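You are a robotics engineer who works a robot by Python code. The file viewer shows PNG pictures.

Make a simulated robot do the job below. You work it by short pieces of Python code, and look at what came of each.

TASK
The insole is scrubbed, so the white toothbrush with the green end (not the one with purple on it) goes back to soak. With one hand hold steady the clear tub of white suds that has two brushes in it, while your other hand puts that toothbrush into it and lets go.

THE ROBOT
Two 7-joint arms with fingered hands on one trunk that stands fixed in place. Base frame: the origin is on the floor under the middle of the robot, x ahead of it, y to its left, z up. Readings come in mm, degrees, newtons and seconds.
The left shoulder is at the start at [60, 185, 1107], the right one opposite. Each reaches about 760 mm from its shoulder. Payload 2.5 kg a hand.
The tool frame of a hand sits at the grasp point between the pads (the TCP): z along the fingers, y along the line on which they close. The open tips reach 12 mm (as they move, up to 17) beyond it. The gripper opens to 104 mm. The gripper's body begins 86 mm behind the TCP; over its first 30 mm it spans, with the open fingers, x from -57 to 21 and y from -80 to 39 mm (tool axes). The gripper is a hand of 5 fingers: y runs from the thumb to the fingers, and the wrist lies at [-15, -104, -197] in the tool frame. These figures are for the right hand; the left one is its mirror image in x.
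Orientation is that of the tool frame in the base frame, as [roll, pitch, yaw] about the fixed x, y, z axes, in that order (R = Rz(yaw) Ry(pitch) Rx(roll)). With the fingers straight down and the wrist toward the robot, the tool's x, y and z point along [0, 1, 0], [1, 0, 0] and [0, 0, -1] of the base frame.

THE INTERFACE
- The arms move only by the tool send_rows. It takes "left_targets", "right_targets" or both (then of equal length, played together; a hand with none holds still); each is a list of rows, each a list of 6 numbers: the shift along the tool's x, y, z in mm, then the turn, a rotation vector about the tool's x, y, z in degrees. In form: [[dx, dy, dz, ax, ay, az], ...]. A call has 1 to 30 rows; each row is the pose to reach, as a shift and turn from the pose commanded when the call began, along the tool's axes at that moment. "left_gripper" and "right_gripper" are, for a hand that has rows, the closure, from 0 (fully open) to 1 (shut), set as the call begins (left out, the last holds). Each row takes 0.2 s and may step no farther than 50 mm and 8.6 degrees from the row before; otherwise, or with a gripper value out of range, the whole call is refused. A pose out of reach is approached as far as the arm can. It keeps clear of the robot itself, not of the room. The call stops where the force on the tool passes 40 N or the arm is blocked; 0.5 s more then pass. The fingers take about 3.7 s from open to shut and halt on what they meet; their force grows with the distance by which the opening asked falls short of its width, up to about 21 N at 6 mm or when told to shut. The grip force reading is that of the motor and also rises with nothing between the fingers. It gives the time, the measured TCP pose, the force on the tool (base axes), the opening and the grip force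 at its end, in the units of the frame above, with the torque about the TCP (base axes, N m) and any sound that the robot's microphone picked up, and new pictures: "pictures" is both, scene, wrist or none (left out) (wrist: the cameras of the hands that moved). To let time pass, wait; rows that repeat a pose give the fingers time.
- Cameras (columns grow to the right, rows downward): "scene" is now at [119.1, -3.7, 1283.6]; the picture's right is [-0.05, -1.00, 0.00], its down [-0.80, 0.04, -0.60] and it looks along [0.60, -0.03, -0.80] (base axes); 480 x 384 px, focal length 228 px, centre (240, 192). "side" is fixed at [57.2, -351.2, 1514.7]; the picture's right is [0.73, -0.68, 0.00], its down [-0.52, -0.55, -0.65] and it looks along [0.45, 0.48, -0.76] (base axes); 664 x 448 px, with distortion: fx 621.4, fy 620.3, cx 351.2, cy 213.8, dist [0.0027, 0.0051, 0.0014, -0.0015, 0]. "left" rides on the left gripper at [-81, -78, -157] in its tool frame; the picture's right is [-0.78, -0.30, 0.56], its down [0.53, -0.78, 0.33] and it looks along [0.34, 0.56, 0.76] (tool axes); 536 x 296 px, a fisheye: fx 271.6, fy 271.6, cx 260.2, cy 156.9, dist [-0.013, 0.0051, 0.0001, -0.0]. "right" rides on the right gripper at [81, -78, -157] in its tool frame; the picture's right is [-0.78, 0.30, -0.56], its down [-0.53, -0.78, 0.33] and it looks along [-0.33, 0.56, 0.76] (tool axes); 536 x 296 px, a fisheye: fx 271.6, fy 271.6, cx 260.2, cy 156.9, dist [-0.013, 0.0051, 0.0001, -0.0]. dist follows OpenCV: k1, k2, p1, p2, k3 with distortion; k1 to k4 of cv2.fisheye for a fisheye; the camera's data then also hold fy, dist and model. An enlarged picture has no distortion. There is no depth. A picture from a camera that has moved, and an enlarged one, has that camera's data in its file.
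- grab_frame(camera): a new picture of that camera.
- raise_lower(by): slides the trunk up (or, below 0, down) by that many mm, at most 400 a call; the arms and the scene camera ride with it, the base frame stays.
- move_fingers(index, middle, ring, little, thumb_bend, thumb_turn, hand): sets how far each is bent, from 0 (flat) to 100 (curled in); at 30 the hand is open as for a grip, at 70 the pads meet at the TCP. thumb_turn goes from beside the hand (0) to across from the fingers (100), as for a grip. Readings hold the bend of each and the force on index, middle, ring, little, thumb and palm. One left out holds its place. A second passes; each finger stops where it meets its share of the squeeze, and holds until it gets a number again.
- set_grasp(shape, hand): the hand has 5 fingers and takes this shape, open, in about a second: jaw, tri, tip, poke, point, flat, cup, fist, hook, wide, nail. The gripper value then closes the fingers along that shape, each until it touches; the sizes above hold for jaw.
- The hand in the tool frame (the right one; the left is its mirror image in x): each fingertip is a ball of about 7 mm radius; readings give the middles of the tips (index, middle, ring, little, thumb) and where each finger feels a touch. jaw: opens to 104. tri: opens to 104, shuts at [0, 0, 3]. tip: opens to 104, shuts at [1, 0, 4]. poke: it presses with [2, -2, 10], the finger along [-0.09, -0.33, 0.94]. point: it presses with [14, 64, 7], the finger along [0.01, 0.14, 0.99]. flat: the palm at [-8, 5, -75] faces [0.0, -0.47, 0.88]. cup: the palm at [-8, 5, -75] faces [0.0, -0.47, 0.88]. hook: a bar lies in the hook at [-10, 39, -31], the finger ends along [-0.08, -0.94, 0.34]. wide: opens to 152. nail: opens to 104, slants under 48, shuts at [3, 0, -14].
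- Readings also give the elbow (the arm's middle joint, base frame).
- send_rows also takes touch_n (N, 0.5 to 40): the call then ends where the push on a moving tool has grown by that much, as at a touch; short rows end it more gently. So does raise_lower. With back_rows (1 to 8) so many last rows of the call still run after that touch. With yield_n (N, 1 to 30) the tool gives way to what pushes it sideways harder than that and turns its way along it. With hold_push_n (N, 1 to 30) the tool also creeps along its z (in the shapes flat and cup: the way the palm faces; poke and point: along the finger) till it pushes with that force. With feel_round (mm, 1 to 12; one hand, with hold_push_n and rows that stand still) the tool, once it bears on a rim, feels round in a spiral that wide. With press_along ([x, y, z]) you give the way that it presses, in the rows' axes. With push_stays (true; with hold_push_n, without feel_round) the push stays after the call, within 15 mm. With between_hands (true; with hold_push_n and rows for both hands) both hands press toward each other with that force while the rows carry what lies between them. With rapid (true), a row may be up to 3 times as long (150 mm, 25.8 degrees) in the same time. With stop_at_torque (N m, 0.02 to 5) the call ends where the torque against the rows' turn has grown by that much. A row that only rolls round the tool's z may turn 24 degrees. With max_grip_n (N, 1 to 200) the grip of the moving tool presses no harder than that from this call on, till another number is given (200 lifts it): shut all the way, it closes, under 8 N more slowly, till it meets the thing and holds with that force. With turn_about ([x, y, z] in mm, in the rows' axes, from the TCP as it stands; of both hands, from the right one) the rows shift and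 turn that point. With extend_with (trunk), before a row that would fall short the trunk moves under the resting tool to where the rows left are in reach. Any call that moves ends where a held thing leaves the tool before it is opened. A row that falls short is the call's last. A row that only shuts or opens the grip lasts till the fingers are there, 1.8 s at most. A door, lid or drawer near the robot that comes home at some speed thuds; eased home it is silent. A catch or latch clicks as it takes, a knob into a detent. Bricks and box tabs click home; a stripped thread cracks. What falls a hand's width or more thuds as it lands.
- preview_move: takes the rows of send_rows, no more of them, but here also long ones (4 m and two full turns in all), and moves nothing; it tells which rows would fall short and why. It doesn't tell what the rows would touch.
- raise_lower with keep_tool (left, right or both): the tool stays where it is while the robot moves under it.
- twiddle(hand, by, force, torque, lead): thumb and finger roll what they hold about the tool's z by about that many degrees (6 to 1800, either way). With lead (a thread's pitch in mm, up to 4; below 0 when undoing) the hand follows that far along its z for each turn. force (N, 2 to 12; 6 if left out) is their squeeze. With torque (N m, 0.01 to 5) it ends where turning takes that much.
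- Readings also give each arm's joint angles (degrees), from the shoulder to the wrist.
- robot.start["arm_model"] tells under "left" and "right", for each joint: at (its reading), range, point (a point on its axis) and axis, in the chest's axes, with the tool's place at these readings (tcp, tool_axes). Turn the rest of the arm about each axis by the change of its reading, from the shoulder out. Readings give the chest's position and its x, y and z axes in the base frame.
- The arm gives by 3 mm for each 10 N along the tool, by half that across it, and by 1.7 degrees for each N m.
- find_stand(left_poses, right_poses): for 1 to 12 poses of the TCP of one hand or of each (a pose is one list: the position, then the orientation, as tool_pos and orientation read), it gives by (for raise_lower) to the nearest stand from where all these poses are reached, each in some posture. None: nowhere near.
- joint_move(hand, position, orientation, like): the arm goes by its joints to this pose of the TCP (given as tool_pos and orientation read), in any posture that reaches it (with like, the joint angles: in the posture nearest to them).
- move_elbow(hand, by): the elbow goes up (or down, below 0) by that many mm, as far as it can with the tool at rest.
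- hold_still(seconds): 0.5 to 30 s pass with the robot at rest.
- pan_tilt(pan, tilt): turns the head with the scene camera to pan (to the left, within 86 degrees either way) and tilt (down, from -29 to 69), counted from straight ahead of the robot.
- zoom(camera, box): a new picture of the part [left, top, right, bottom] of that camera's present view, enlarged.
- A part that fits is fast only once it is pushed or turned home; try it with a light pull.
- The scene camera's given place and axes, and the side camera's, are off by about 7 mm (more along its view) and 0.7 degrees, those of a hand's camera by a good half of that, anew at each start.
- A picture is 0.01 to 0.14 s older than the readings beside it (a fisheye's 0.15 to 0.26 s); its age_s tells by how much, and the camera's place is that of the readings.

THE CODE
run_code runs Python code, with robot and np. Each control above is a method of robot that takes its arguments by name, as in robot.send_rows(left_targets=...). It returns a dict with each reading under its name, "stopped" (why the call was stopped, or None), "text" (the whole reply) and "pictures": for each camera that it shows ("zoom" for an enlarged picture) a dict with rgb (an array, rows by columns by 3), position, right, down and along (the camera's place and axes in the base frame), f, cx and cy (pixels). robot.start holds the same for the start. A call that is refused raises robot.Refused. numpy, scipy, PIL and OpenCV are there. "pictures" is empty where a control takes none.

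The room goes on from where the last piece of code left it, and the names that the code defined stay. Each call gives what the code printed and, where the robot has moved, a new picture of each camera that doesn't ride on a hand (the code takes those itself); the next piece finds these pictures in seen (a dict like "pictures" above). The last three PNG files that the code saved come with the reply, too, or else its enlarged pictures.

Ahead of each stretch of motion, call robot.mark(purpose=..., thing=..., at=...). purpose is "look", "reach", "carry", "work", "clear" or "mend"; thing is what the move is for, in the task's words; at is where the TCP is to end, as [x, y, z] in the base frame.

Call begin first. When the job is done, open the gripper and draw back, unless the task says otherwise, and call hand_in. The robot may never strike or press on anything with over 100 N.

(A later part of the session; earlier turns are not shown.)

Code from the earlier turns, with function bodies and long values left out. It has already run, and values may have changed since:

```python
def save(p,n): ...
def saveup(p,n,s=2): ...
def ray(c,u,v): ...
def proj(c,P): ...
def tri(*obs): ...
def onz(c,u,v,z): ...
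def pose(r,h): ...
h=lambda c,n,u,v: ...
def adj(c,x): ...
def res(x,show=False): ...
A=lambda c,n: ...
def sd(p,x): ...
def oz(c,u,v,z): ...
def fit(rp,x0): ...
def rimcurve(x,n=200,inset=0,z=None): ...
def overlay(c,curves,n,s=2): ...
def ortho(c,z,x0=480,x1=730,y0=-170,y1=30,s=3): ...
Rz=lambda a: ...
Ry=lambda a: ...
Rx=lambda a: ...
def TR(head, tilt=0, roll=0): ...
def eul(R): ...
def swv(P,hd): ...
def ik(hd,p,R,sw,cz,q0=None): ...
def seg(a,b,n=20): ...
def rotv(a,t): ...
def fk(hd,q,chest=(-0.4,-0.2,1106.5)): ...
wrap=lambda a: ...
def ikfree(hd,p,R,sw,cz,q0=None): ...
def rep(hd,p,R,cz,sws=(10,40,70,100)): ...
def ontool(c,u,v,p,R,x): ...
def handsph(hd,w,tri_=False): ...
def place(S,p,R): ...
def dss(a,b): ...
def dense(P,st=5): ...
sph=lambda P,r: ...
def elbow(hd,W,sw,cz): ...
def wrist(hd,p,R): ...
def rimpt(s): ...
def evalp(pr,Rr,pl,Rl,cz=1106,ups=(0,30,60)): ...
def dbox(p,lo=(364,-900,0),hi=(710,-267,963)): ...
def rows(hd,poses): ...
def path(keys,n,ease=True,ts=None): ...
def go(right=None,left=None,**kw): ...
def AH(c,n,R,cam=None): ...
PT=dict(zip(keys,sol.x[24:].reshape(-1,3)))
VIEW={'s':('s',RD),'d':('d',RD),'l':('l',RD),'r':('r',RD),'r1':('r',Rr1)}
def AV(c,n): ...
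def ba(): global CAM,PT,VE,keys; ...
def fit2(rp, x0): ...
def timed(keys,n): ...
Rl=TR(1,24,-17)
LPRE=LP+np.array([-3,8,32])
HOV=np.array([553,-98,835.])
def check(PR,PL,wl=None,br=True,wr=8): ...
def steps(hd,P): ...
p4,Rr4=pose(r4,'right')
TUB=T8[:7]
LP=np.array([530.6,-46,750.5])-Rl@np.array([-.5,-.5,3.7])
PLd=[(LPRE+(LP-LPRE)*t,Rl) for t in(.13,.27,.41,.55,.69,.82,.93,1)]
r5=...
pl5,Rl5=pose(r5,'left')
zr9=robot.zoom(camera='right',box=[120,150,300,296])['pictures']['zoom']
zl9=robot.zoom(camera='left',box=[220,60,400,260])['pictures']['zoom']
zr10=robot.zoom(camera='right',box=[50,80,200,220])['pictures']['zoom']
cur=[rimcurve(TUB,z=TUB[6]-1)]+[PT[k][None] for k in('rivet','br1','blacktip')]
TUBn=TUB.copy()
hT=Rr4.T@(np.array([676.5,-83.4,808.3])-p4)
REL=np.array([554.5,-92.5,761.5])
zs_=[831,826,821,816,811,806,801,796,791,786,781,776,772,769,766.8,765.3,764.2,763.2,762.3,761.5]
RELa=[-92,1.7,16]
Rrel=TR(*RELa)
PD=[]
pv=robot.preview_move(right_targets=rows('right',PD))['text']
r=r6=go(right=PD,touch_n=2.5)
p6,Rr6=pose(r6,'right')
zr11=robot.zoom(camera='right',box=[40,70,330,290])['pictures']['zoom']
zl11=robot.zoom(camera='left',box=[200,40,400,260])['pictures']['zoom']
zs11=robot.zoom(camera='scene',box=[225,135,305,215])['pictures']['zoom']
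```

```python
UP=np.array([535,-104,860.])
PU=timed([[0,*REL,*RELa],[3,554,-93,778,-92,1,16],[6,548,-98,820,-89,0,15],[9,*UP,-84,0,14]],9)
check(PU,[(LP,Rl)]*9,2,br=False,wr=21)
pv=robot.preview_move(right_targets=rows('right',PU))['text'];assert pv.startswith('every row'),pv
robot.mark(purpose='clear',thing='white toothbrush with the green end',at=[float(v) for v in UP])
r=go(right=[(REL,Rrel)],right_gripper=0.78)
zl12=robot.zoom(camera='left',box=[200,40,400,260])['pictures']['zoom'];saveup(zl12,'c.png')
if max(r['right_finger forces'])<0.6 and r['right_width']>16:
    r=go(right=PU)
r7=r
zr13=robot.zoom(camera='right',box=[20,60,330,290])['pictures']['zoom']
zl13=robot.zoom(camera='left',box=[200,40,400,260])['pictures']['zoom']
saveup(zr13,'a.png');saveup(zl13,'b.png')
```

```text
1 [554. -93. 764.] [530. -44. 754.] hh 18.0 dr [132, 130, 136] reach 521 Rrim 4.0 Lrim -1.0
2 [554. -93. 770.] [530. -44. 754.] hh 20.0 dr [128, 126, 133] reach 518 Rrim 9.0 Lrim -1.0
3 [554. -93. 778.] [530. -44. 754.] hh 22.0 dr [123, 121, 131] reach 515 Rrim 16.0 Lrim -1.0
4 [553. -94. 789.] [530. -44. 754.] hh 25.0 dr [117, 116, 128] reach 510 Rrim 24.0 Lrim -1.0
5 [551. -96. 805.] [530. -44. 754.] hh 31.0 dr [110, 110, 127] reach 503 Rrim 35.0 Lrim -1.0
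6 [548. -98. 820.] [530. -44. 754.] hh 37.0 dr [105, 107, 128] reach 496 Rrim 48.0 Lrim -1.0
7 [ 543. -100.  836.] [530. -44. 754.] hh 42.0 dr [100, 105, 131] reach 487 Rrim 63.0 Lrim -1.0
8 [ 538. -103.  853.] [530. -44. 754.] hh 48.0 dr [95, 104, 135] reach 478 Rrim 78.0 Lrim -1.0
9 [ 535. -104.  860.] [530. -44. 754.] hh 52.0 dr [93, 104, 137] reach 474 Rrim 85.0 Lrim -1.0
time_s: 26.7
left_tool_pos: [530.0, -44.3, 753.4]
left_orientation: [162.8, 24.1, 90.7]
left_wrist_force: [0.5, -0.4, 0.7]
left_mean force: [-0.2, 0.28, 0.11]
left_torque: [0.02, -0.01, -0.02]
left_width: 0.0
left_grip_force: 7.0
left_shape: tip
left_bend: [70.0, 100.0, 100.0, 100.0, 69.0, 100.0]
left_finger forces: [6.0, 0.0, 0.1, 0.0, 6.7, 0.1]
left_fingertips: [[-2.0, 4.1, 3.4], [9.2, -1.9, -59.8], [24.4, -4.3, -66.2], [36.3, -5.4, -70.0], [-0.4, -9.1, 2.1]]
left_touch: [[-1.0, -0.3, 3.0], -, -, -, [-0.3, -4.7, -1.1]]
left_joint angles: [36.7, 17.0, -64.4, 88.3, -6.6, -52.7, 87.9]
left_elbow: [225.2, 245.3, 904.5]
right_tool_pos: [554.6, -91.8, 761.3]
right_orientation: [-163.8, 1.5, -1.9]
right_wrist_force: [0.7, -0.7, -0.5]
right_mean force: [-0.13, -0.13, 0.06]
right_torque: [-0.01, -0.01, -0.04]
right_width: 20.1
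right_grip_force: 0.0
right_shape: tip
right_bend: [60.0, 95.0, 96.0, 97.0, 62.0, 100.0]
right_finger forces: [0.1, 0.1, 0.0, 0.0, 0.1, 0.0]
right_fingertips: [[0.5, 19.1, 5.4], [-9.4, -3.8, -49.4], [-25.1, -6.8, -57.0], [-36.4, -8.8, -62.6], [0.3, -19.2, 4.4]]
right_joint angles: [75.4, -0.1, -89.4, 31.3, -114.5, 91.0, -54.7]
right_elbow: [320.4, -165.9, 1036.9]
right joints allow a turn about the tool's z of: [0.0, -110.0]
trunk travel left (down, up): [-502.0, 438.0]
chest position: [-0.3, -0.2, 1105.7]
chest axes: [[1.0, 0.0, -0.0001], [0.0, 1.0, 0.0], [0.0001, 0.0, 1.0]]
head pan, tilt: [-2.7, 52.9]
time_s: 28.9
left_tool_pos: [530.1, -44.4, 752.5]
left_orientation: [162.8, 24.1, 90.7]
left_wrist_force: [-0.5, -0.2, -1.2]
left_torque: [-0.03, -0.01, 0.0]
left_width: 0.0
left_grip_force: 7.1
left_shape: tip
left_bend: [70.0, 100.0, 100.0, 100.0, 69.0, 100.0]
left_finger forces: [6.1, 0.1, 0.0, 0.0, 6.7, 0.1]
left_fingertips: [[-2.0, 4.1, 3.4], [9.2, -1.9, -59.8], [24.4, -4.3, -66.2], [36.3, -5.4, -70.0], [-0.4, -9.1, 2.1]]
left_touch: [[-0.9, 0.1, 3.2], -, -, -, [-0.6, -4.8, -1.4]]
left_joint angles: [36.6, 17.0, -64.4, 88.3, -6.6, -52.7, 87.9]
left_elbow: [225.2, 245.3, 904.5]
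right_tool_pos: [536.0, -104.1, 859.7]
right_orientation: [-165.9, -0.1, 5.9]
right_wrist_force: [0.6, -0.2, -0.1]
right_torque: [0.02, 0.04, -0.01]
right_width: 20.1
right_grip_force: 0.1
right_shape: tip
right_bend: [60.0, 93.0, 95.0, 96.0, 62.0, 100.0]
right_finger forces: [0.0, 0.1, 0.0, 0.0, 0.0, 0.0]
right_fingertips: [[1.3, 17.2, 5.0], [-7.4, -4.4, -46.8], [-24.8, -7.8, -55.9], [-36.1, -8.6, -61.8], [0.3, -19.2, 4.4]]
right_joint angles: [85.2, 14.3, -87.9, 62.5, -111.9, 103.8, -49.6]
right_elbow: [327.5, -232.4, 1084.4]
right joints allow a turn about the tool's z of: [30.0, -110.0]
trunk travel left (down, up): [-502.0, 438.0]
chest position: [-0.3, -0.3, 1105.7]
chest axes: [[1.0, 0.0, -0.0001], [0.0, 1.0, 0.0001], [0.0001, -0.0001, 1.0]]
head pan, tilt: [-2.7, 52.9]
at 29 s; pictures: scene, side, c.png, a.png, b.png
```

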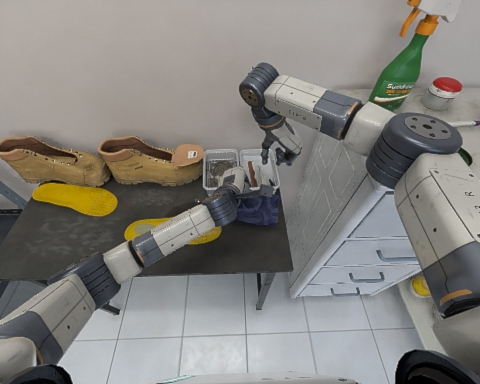

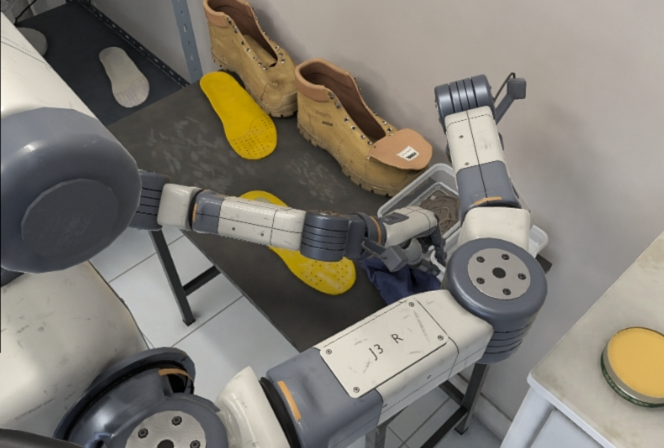

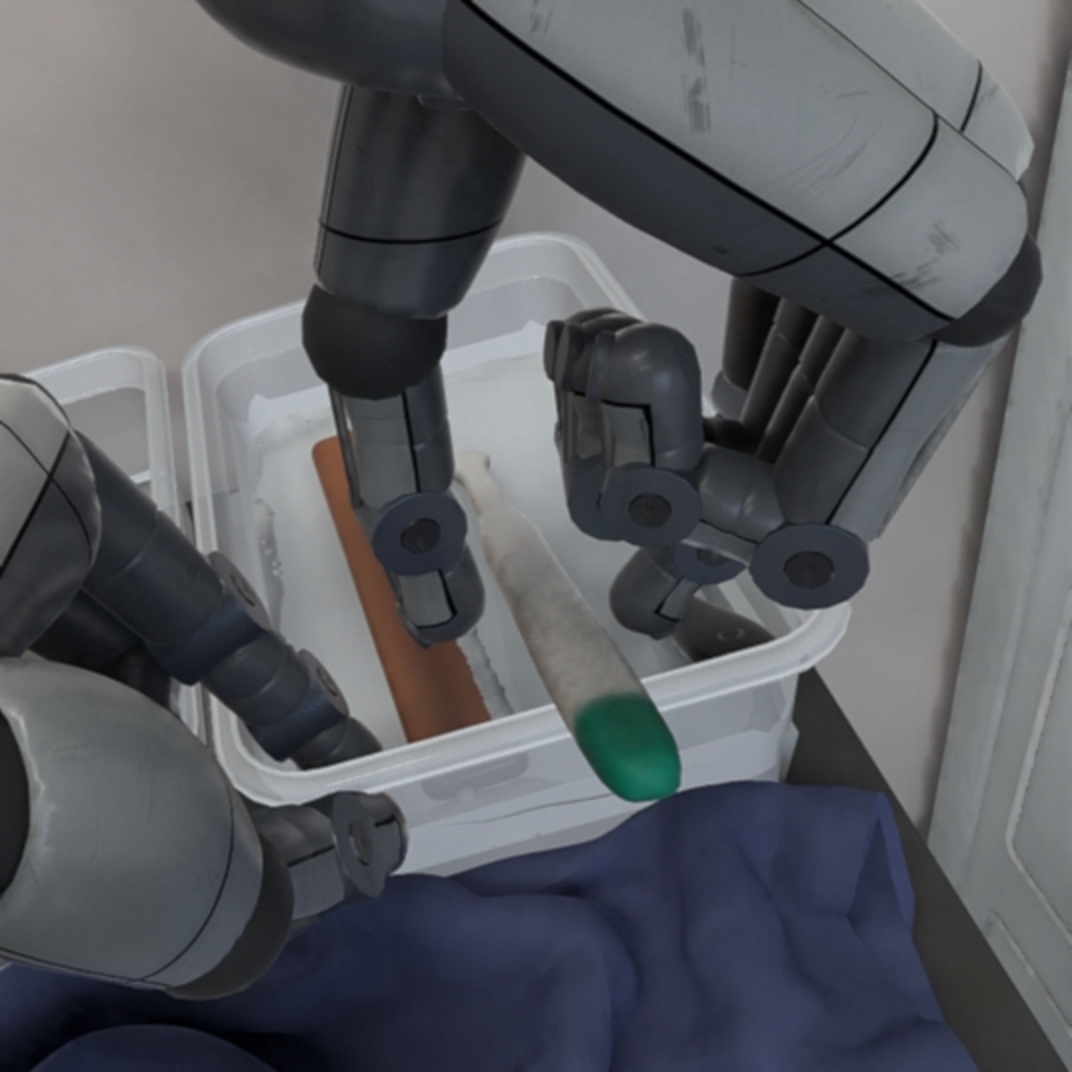

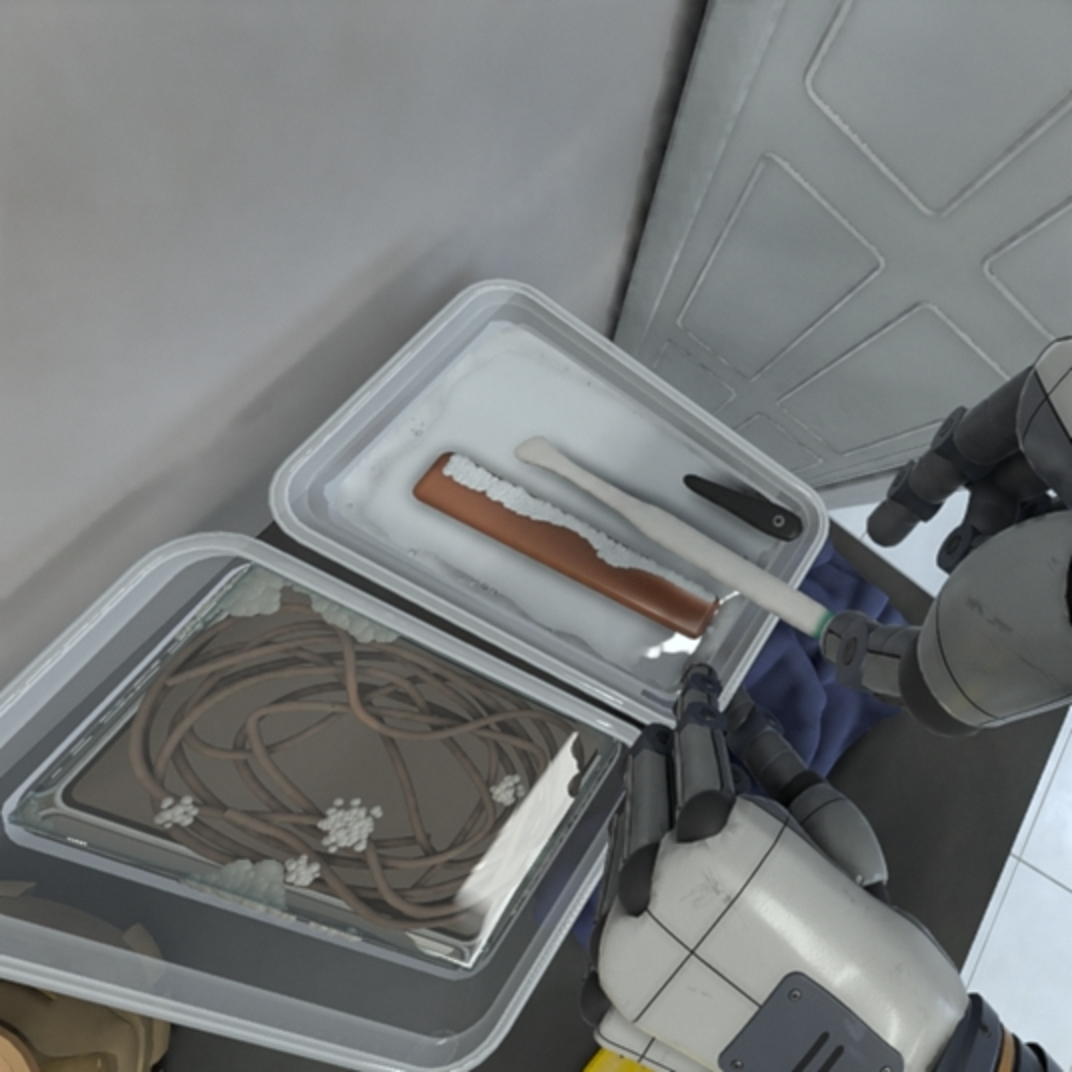

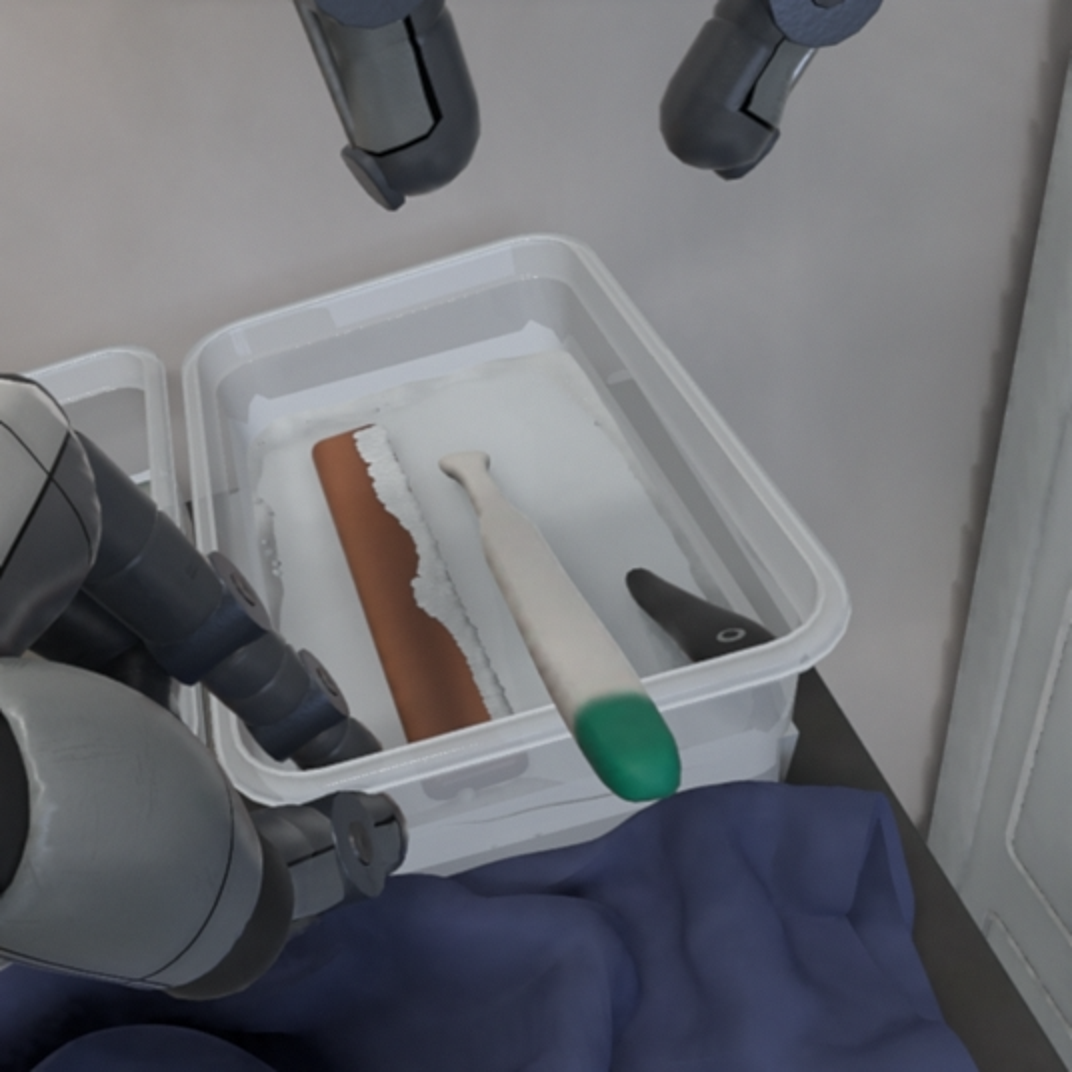

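```python
LE=np.array([450,85,880.]);RE=np.array([465,-125,915.])
PLe=timed([[0,*LP,1,24,-17],[4,526,-35,787,1,24,-17],[9,497,20,825,1,20,-14],[16,*LE,0,12,-8]],16)
PRe=timed([[0,*UP,-84,0,14],[7,513,-112,885,-74,0,14],[16,*RE,-52,0,12]],16)
check(PRe,PLe,40,br=False,wr=80)
pv=robot.preview_move(right_targets=rows('right',PRe),left_targets=rows('left',PLe))['text'];print(pv);assert pv.startswith('every row')
robot.mark(purpose='clear',thing='clear tub of white suds',at=[float(v) for v in LE])
r=go(left=[(LP,Rl)],left_gripper=0.76)
if max(r['left_finger forces'])<0.6 and r['left_width']>15:
    r=go(right=PRe,left=PLe,left_gripper=0.0,right_gripper=0.0)
ze=robot.zoom(camera='scene',box=[180,130,300,270])['pictures']['zoom']
zf=robot.zoom(camera='side',box=[360,150,560,330])['pictures']['zoom']
Le=robot.grab_frame(camera='left')['pictures']['left']
saveup(ze,'a.png');saveup(zf,'b.png');saveup(Le,'c.png')
```

```text
1 [ 534. -104.  861.] [530. -43. 757.] hh 32.0 dr [92, 104, 137] reach 473 Rrim 80.0 Lrim 7.0
2 [ 532. -105.  864.] [529. -41. 766.] hh 30.0 dr [91, 103, 137] reach 469 Rrim 82.0 Lrim 9.0
3 [ 529. -106.  867.] [528. -38. 777.] hh 31.0 dr [88, 102, 138] reach 465 Rrim 86.0 Lrim 16.0
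4 [ 525. -108.  872.] [526. -35. 787.] hh 34.0 dr [85, 102, 140] reach 459 Rrim 91.0 Lrim 22.0
5 [ 521. -109.  877.] [523. -29. 795.] hh 42.0 dr [83, 102, 141] reach 453 Rrim 96.0 Lrim 30.0
6 [ 517. -111.  881.] [518. -18. 802.] hh 53.0 dr [81, 102, 143] reach 446 Rrim 101.0 Lrim 39.0
7 [ 513. -112.  885.] [511.  -5. 810.] hh 65.0 dr [79, 102, 144] reach 440 Rrim 105.0 Lrim 47.0
8 [ 508. -113.  889.] [504.   8. 817.] hh 76.0 dr [78, 102, 146] reach 433 Rrim 109.0 Lrim 54.0
9 [ 502. -115.  893.] [497.  20. 825.] hh 80.0 dr [76, 103, 148] reach 424 Rrim 114.0 Lrim 61.0
10 [ 495. -117.  897.] [490.  31. 834.] hh 84.0 dr [75, 104, 150] reach 414 Rrim 120.0 Lrim 70.0
11 [ 488. -119.  902.] [481.  43. 844.] hh 90.0 dr [74, 105, 153] reach 404 Rrim 125.0 Lrim 81.0
12 [ 481. -121.  906.] [472.  55. 854.] hh 93.0 dr [74, 107, 156] reach 393 Rrim 131.0 Lrim 93.0
13 [ 475. -122.  910.] [464.  67. 864.] hh 95.0 dr [75, 109, 158] reach 384 Rrim 135.0 Lrim 104.0
14 [ 470. -124.  912.] [457.  76. 872.] hh 97.0 dr [76, 110, 160] reach 376 Rrim 139.0 Lrim 114.0
15 [ 466. -125.  914.] [452.  83. 878.] hh 98.0 dr [76, 111, 162] reach 371 Rrim 142.0 Lrim 121.0
16 [ 465. -125.  915.] [450.  85. 880.] hh 98.0 dr [77, 112, 162] reach 369 Rrim 143.0 Lrim 123.0
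every row is in reach
left fingertips at the last pose, as now bent (base frame): [[454.0, 82.0, 877.0], [440.0, 105.0, 935.0], [437.0, 123.0, 938.0], [434.0, 135.0, 939.0], [441.0, 84.0, 876.0]]
right fingertips at the last pose, as now bent (base frame): [[476.0, -137.0, 907.0], [462.0, -134.0, 962.0], [448.0, -144.0, 971.0], [440.0, -151.0, 978.0], [452.0, -108.0, 915.0]]
time_s: 30.4
left_tool_pos: [530.0, -44.4, 753.0]
left_orientation: [162.8, 24.1, 90.7]
left_wrist_force: [-0.3, 0.2, 0.2]
left_mean force: [-0.07, -0.01, -0.38]
left_torque: [0.02, 0.02, 0.03]
left_width: 23.2
left_grip_force: 0.0
left_shape: tip
left_bend: [59.0, 94.0, 95.0, 97.0, 61.0, 100.0]
left_finger forces: [0.1, 0.1, 0.0, 0.0, 0.0, 0.0]
left_fingertips: [[0.1, 20.1, 4.0], [7.8, -3.1, -49.1], [24.8, -7.0, -56.5], [35.8, -7.8, -62.4], [-0.2, -19.9, 2.7]]
left_joint angles: [36.7, 17.0, -64.4, 88.3, -6.5, -52.8, 87.8]
left_elbow: [220.7, 247.5, 899.1]
right_tool_pos: [535.9, -103.7, 859.3]
right_orientation: [-165.9, -0.1, 5.9]
right_wrist_force: [-0.1, -0.3, -0.2]
right_mean force: [-0.09, -0.1, 0.1]
right_torque: [-0.02, 0.0, -0.01]
right_width: 20.1
right_grip_force: 0.1
right_shape: tip
right_bend: [60.0, 93.0, 95.0, 96.0, 62.0, 100.0]
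right_finger forces: [0.0, 0.1, 0.0, 0.0, 0.0, 0.0]
right_fingertips: [[1.3, 17.2, 5.0], [-7.4, -4.4, -46.8], [-24.8, -7.8, -55.9], [-36.1, -8.6, -61.8], [0.3, -19.2, 4.4]]
right_joint angles: [85.2, 14.2, -87.9, 62.2, -111.9, 103.8, -49.6]
right_elbow: [327.5, -232.4, 1084.4]
left joints allow a turn about the tool's z of: [130.0, -70.0]
trunk travel left (down, up): [-502.0, 438.0]
chest position: [-0.4, -0.2, 1105.7]
chest axes: [[1.0, 0.0, 0.0], [0.0, 1.0, 0.0], [0.0, 0.0, 1.0]]
head pan, tilt: [-2.7, 52.9]
time_s: 34.0
left_tool_pos: [448.9, 86.1, 880.4]
left_orientation: [172.1, 11.9, 90.1]
left_wrist_force: [0.4, -0.7, -0.2]
left_torque: [0.02, -0.03, 0.02]
left_width: 96.0
left_grip_force: 0.0
left_shape: tip
left_bend: [31.0, 93.0, 95.0, 96.0, 34.0, 98.0]
left_finger forces: [0.0, 0.0, 0.1, 0.0, 0.0, 0.0]
left_fingertips: [[0.0, 56.5, 2.8], [7.7, -2.6, -47.4], [24.3, -7.1, -55.3], [36.9, -7.6, -62.4], [0.4, -58.8, 0.7]]
left_joint angles: [48.1, 45.6, -55.3, 128.0, 30.2, -81.7, 71.5]
left_elbow: [218.0, 364.7, 980.2]
right_tool_pos: [465.0, -125.4, 914.0]
right_orientation: [-168.1, 0.0, 37.8]
right_wrist_force: [0.0, 0.7, -0.2]
right_torque: [-0.01, 0.03, -0.01]
right_width: 100.2
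right_grip_force: 0.1
right_shape: tip
right_bend: [33.0, 93.0, 95.0, 96.0, 30.0, 97.0]
right_finger forces: [0.0, 0.1, 0.0, 0.0, 0.0, 0.0]
right_fingertips: [[1.7, 54.1, 4.5], [-7.4, -4.4, -46.8], [-24.8, -7.8, -55.9], [-36.1, -8.6, -61.8], [-0.4, -59.4, 2.2]]
right_joint angles: [96.5, 33.3, -93.3, 100.4, -106.8, 101.2, -63.0]
right_elbow: [294.7, -318.7, 1130.0]
left joints allow a turn about the tool's z of: [230.0, -100.0]
right joints allow a turn about the tool's z of: [90.0, -90.0]
trunk travel left (down, up): [-502.0, 438.0]
chest position: [0.2, 0.5, 1106.0]
chest axes: [[1.0, 0.0, 0.0], [0.0, 1.0, -0.0001], [0.0, 0.0001, 1.0]]
head pan, tilt: [-2.7, 52.9]
at 34 s; pictures: scene, side, a.png, b.png, c.png
```

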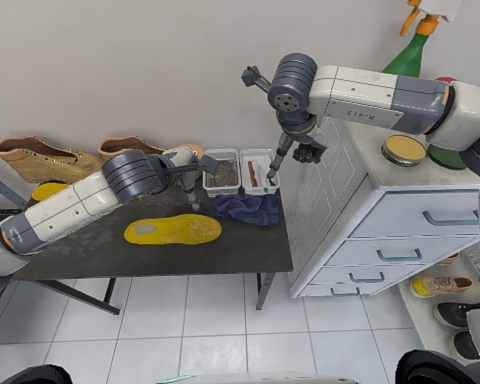

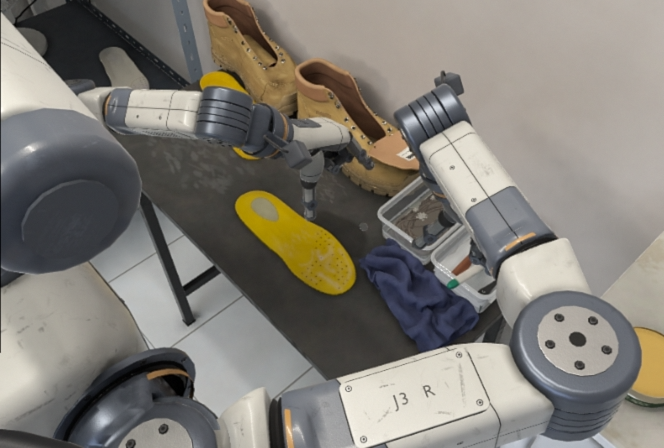

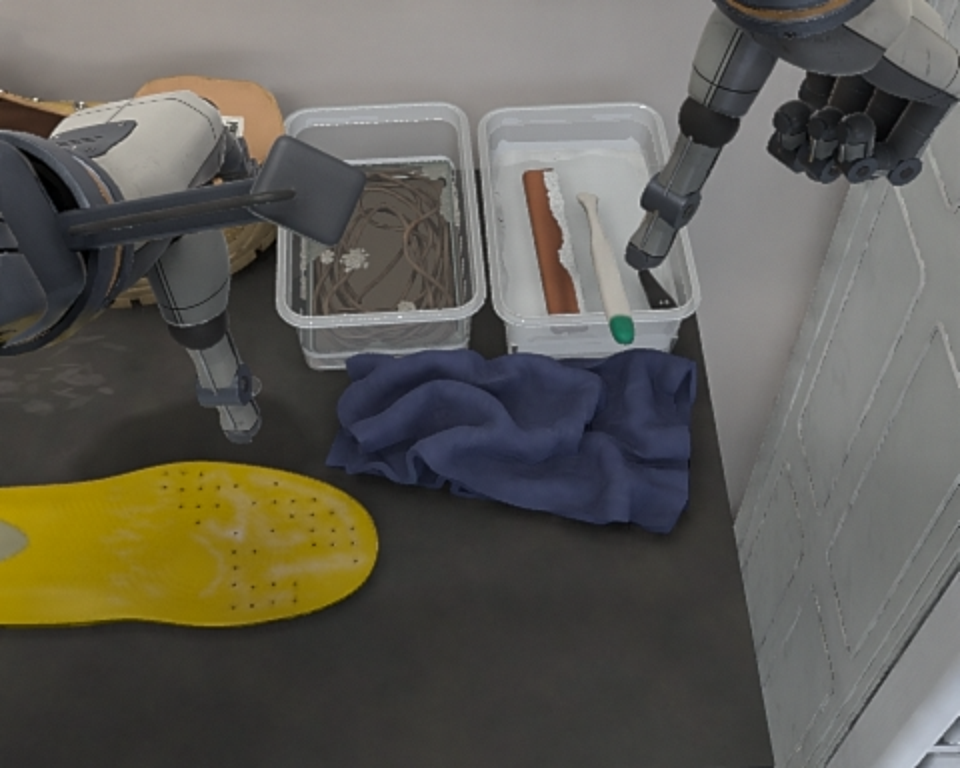

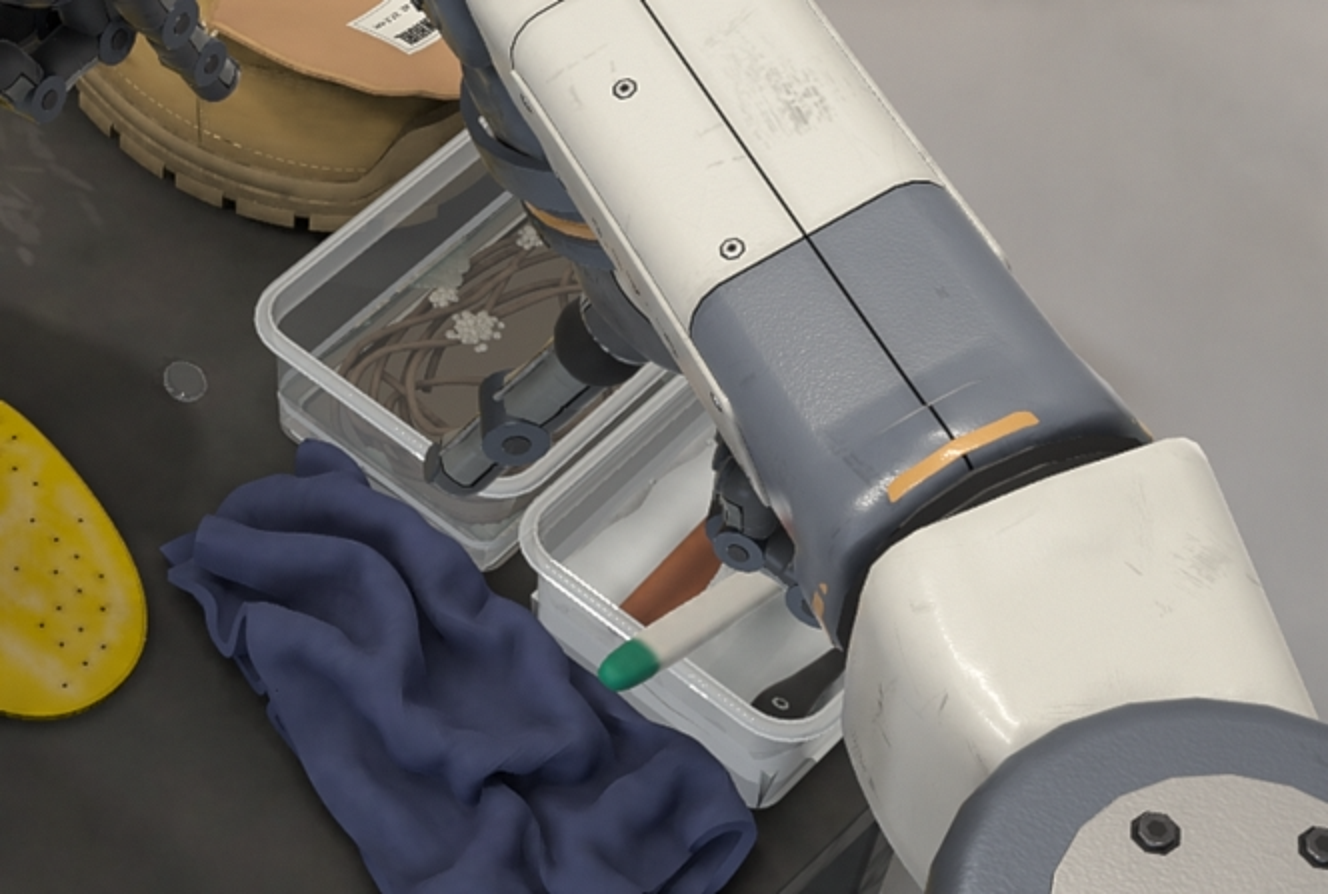

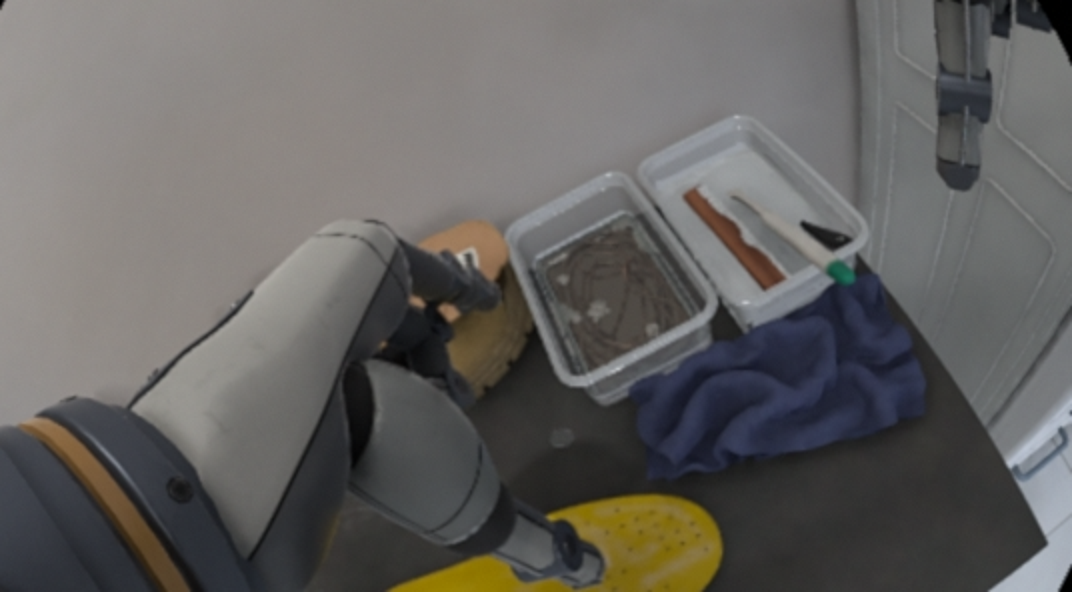

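Request:
hand_in()

```text
Handed in.
```

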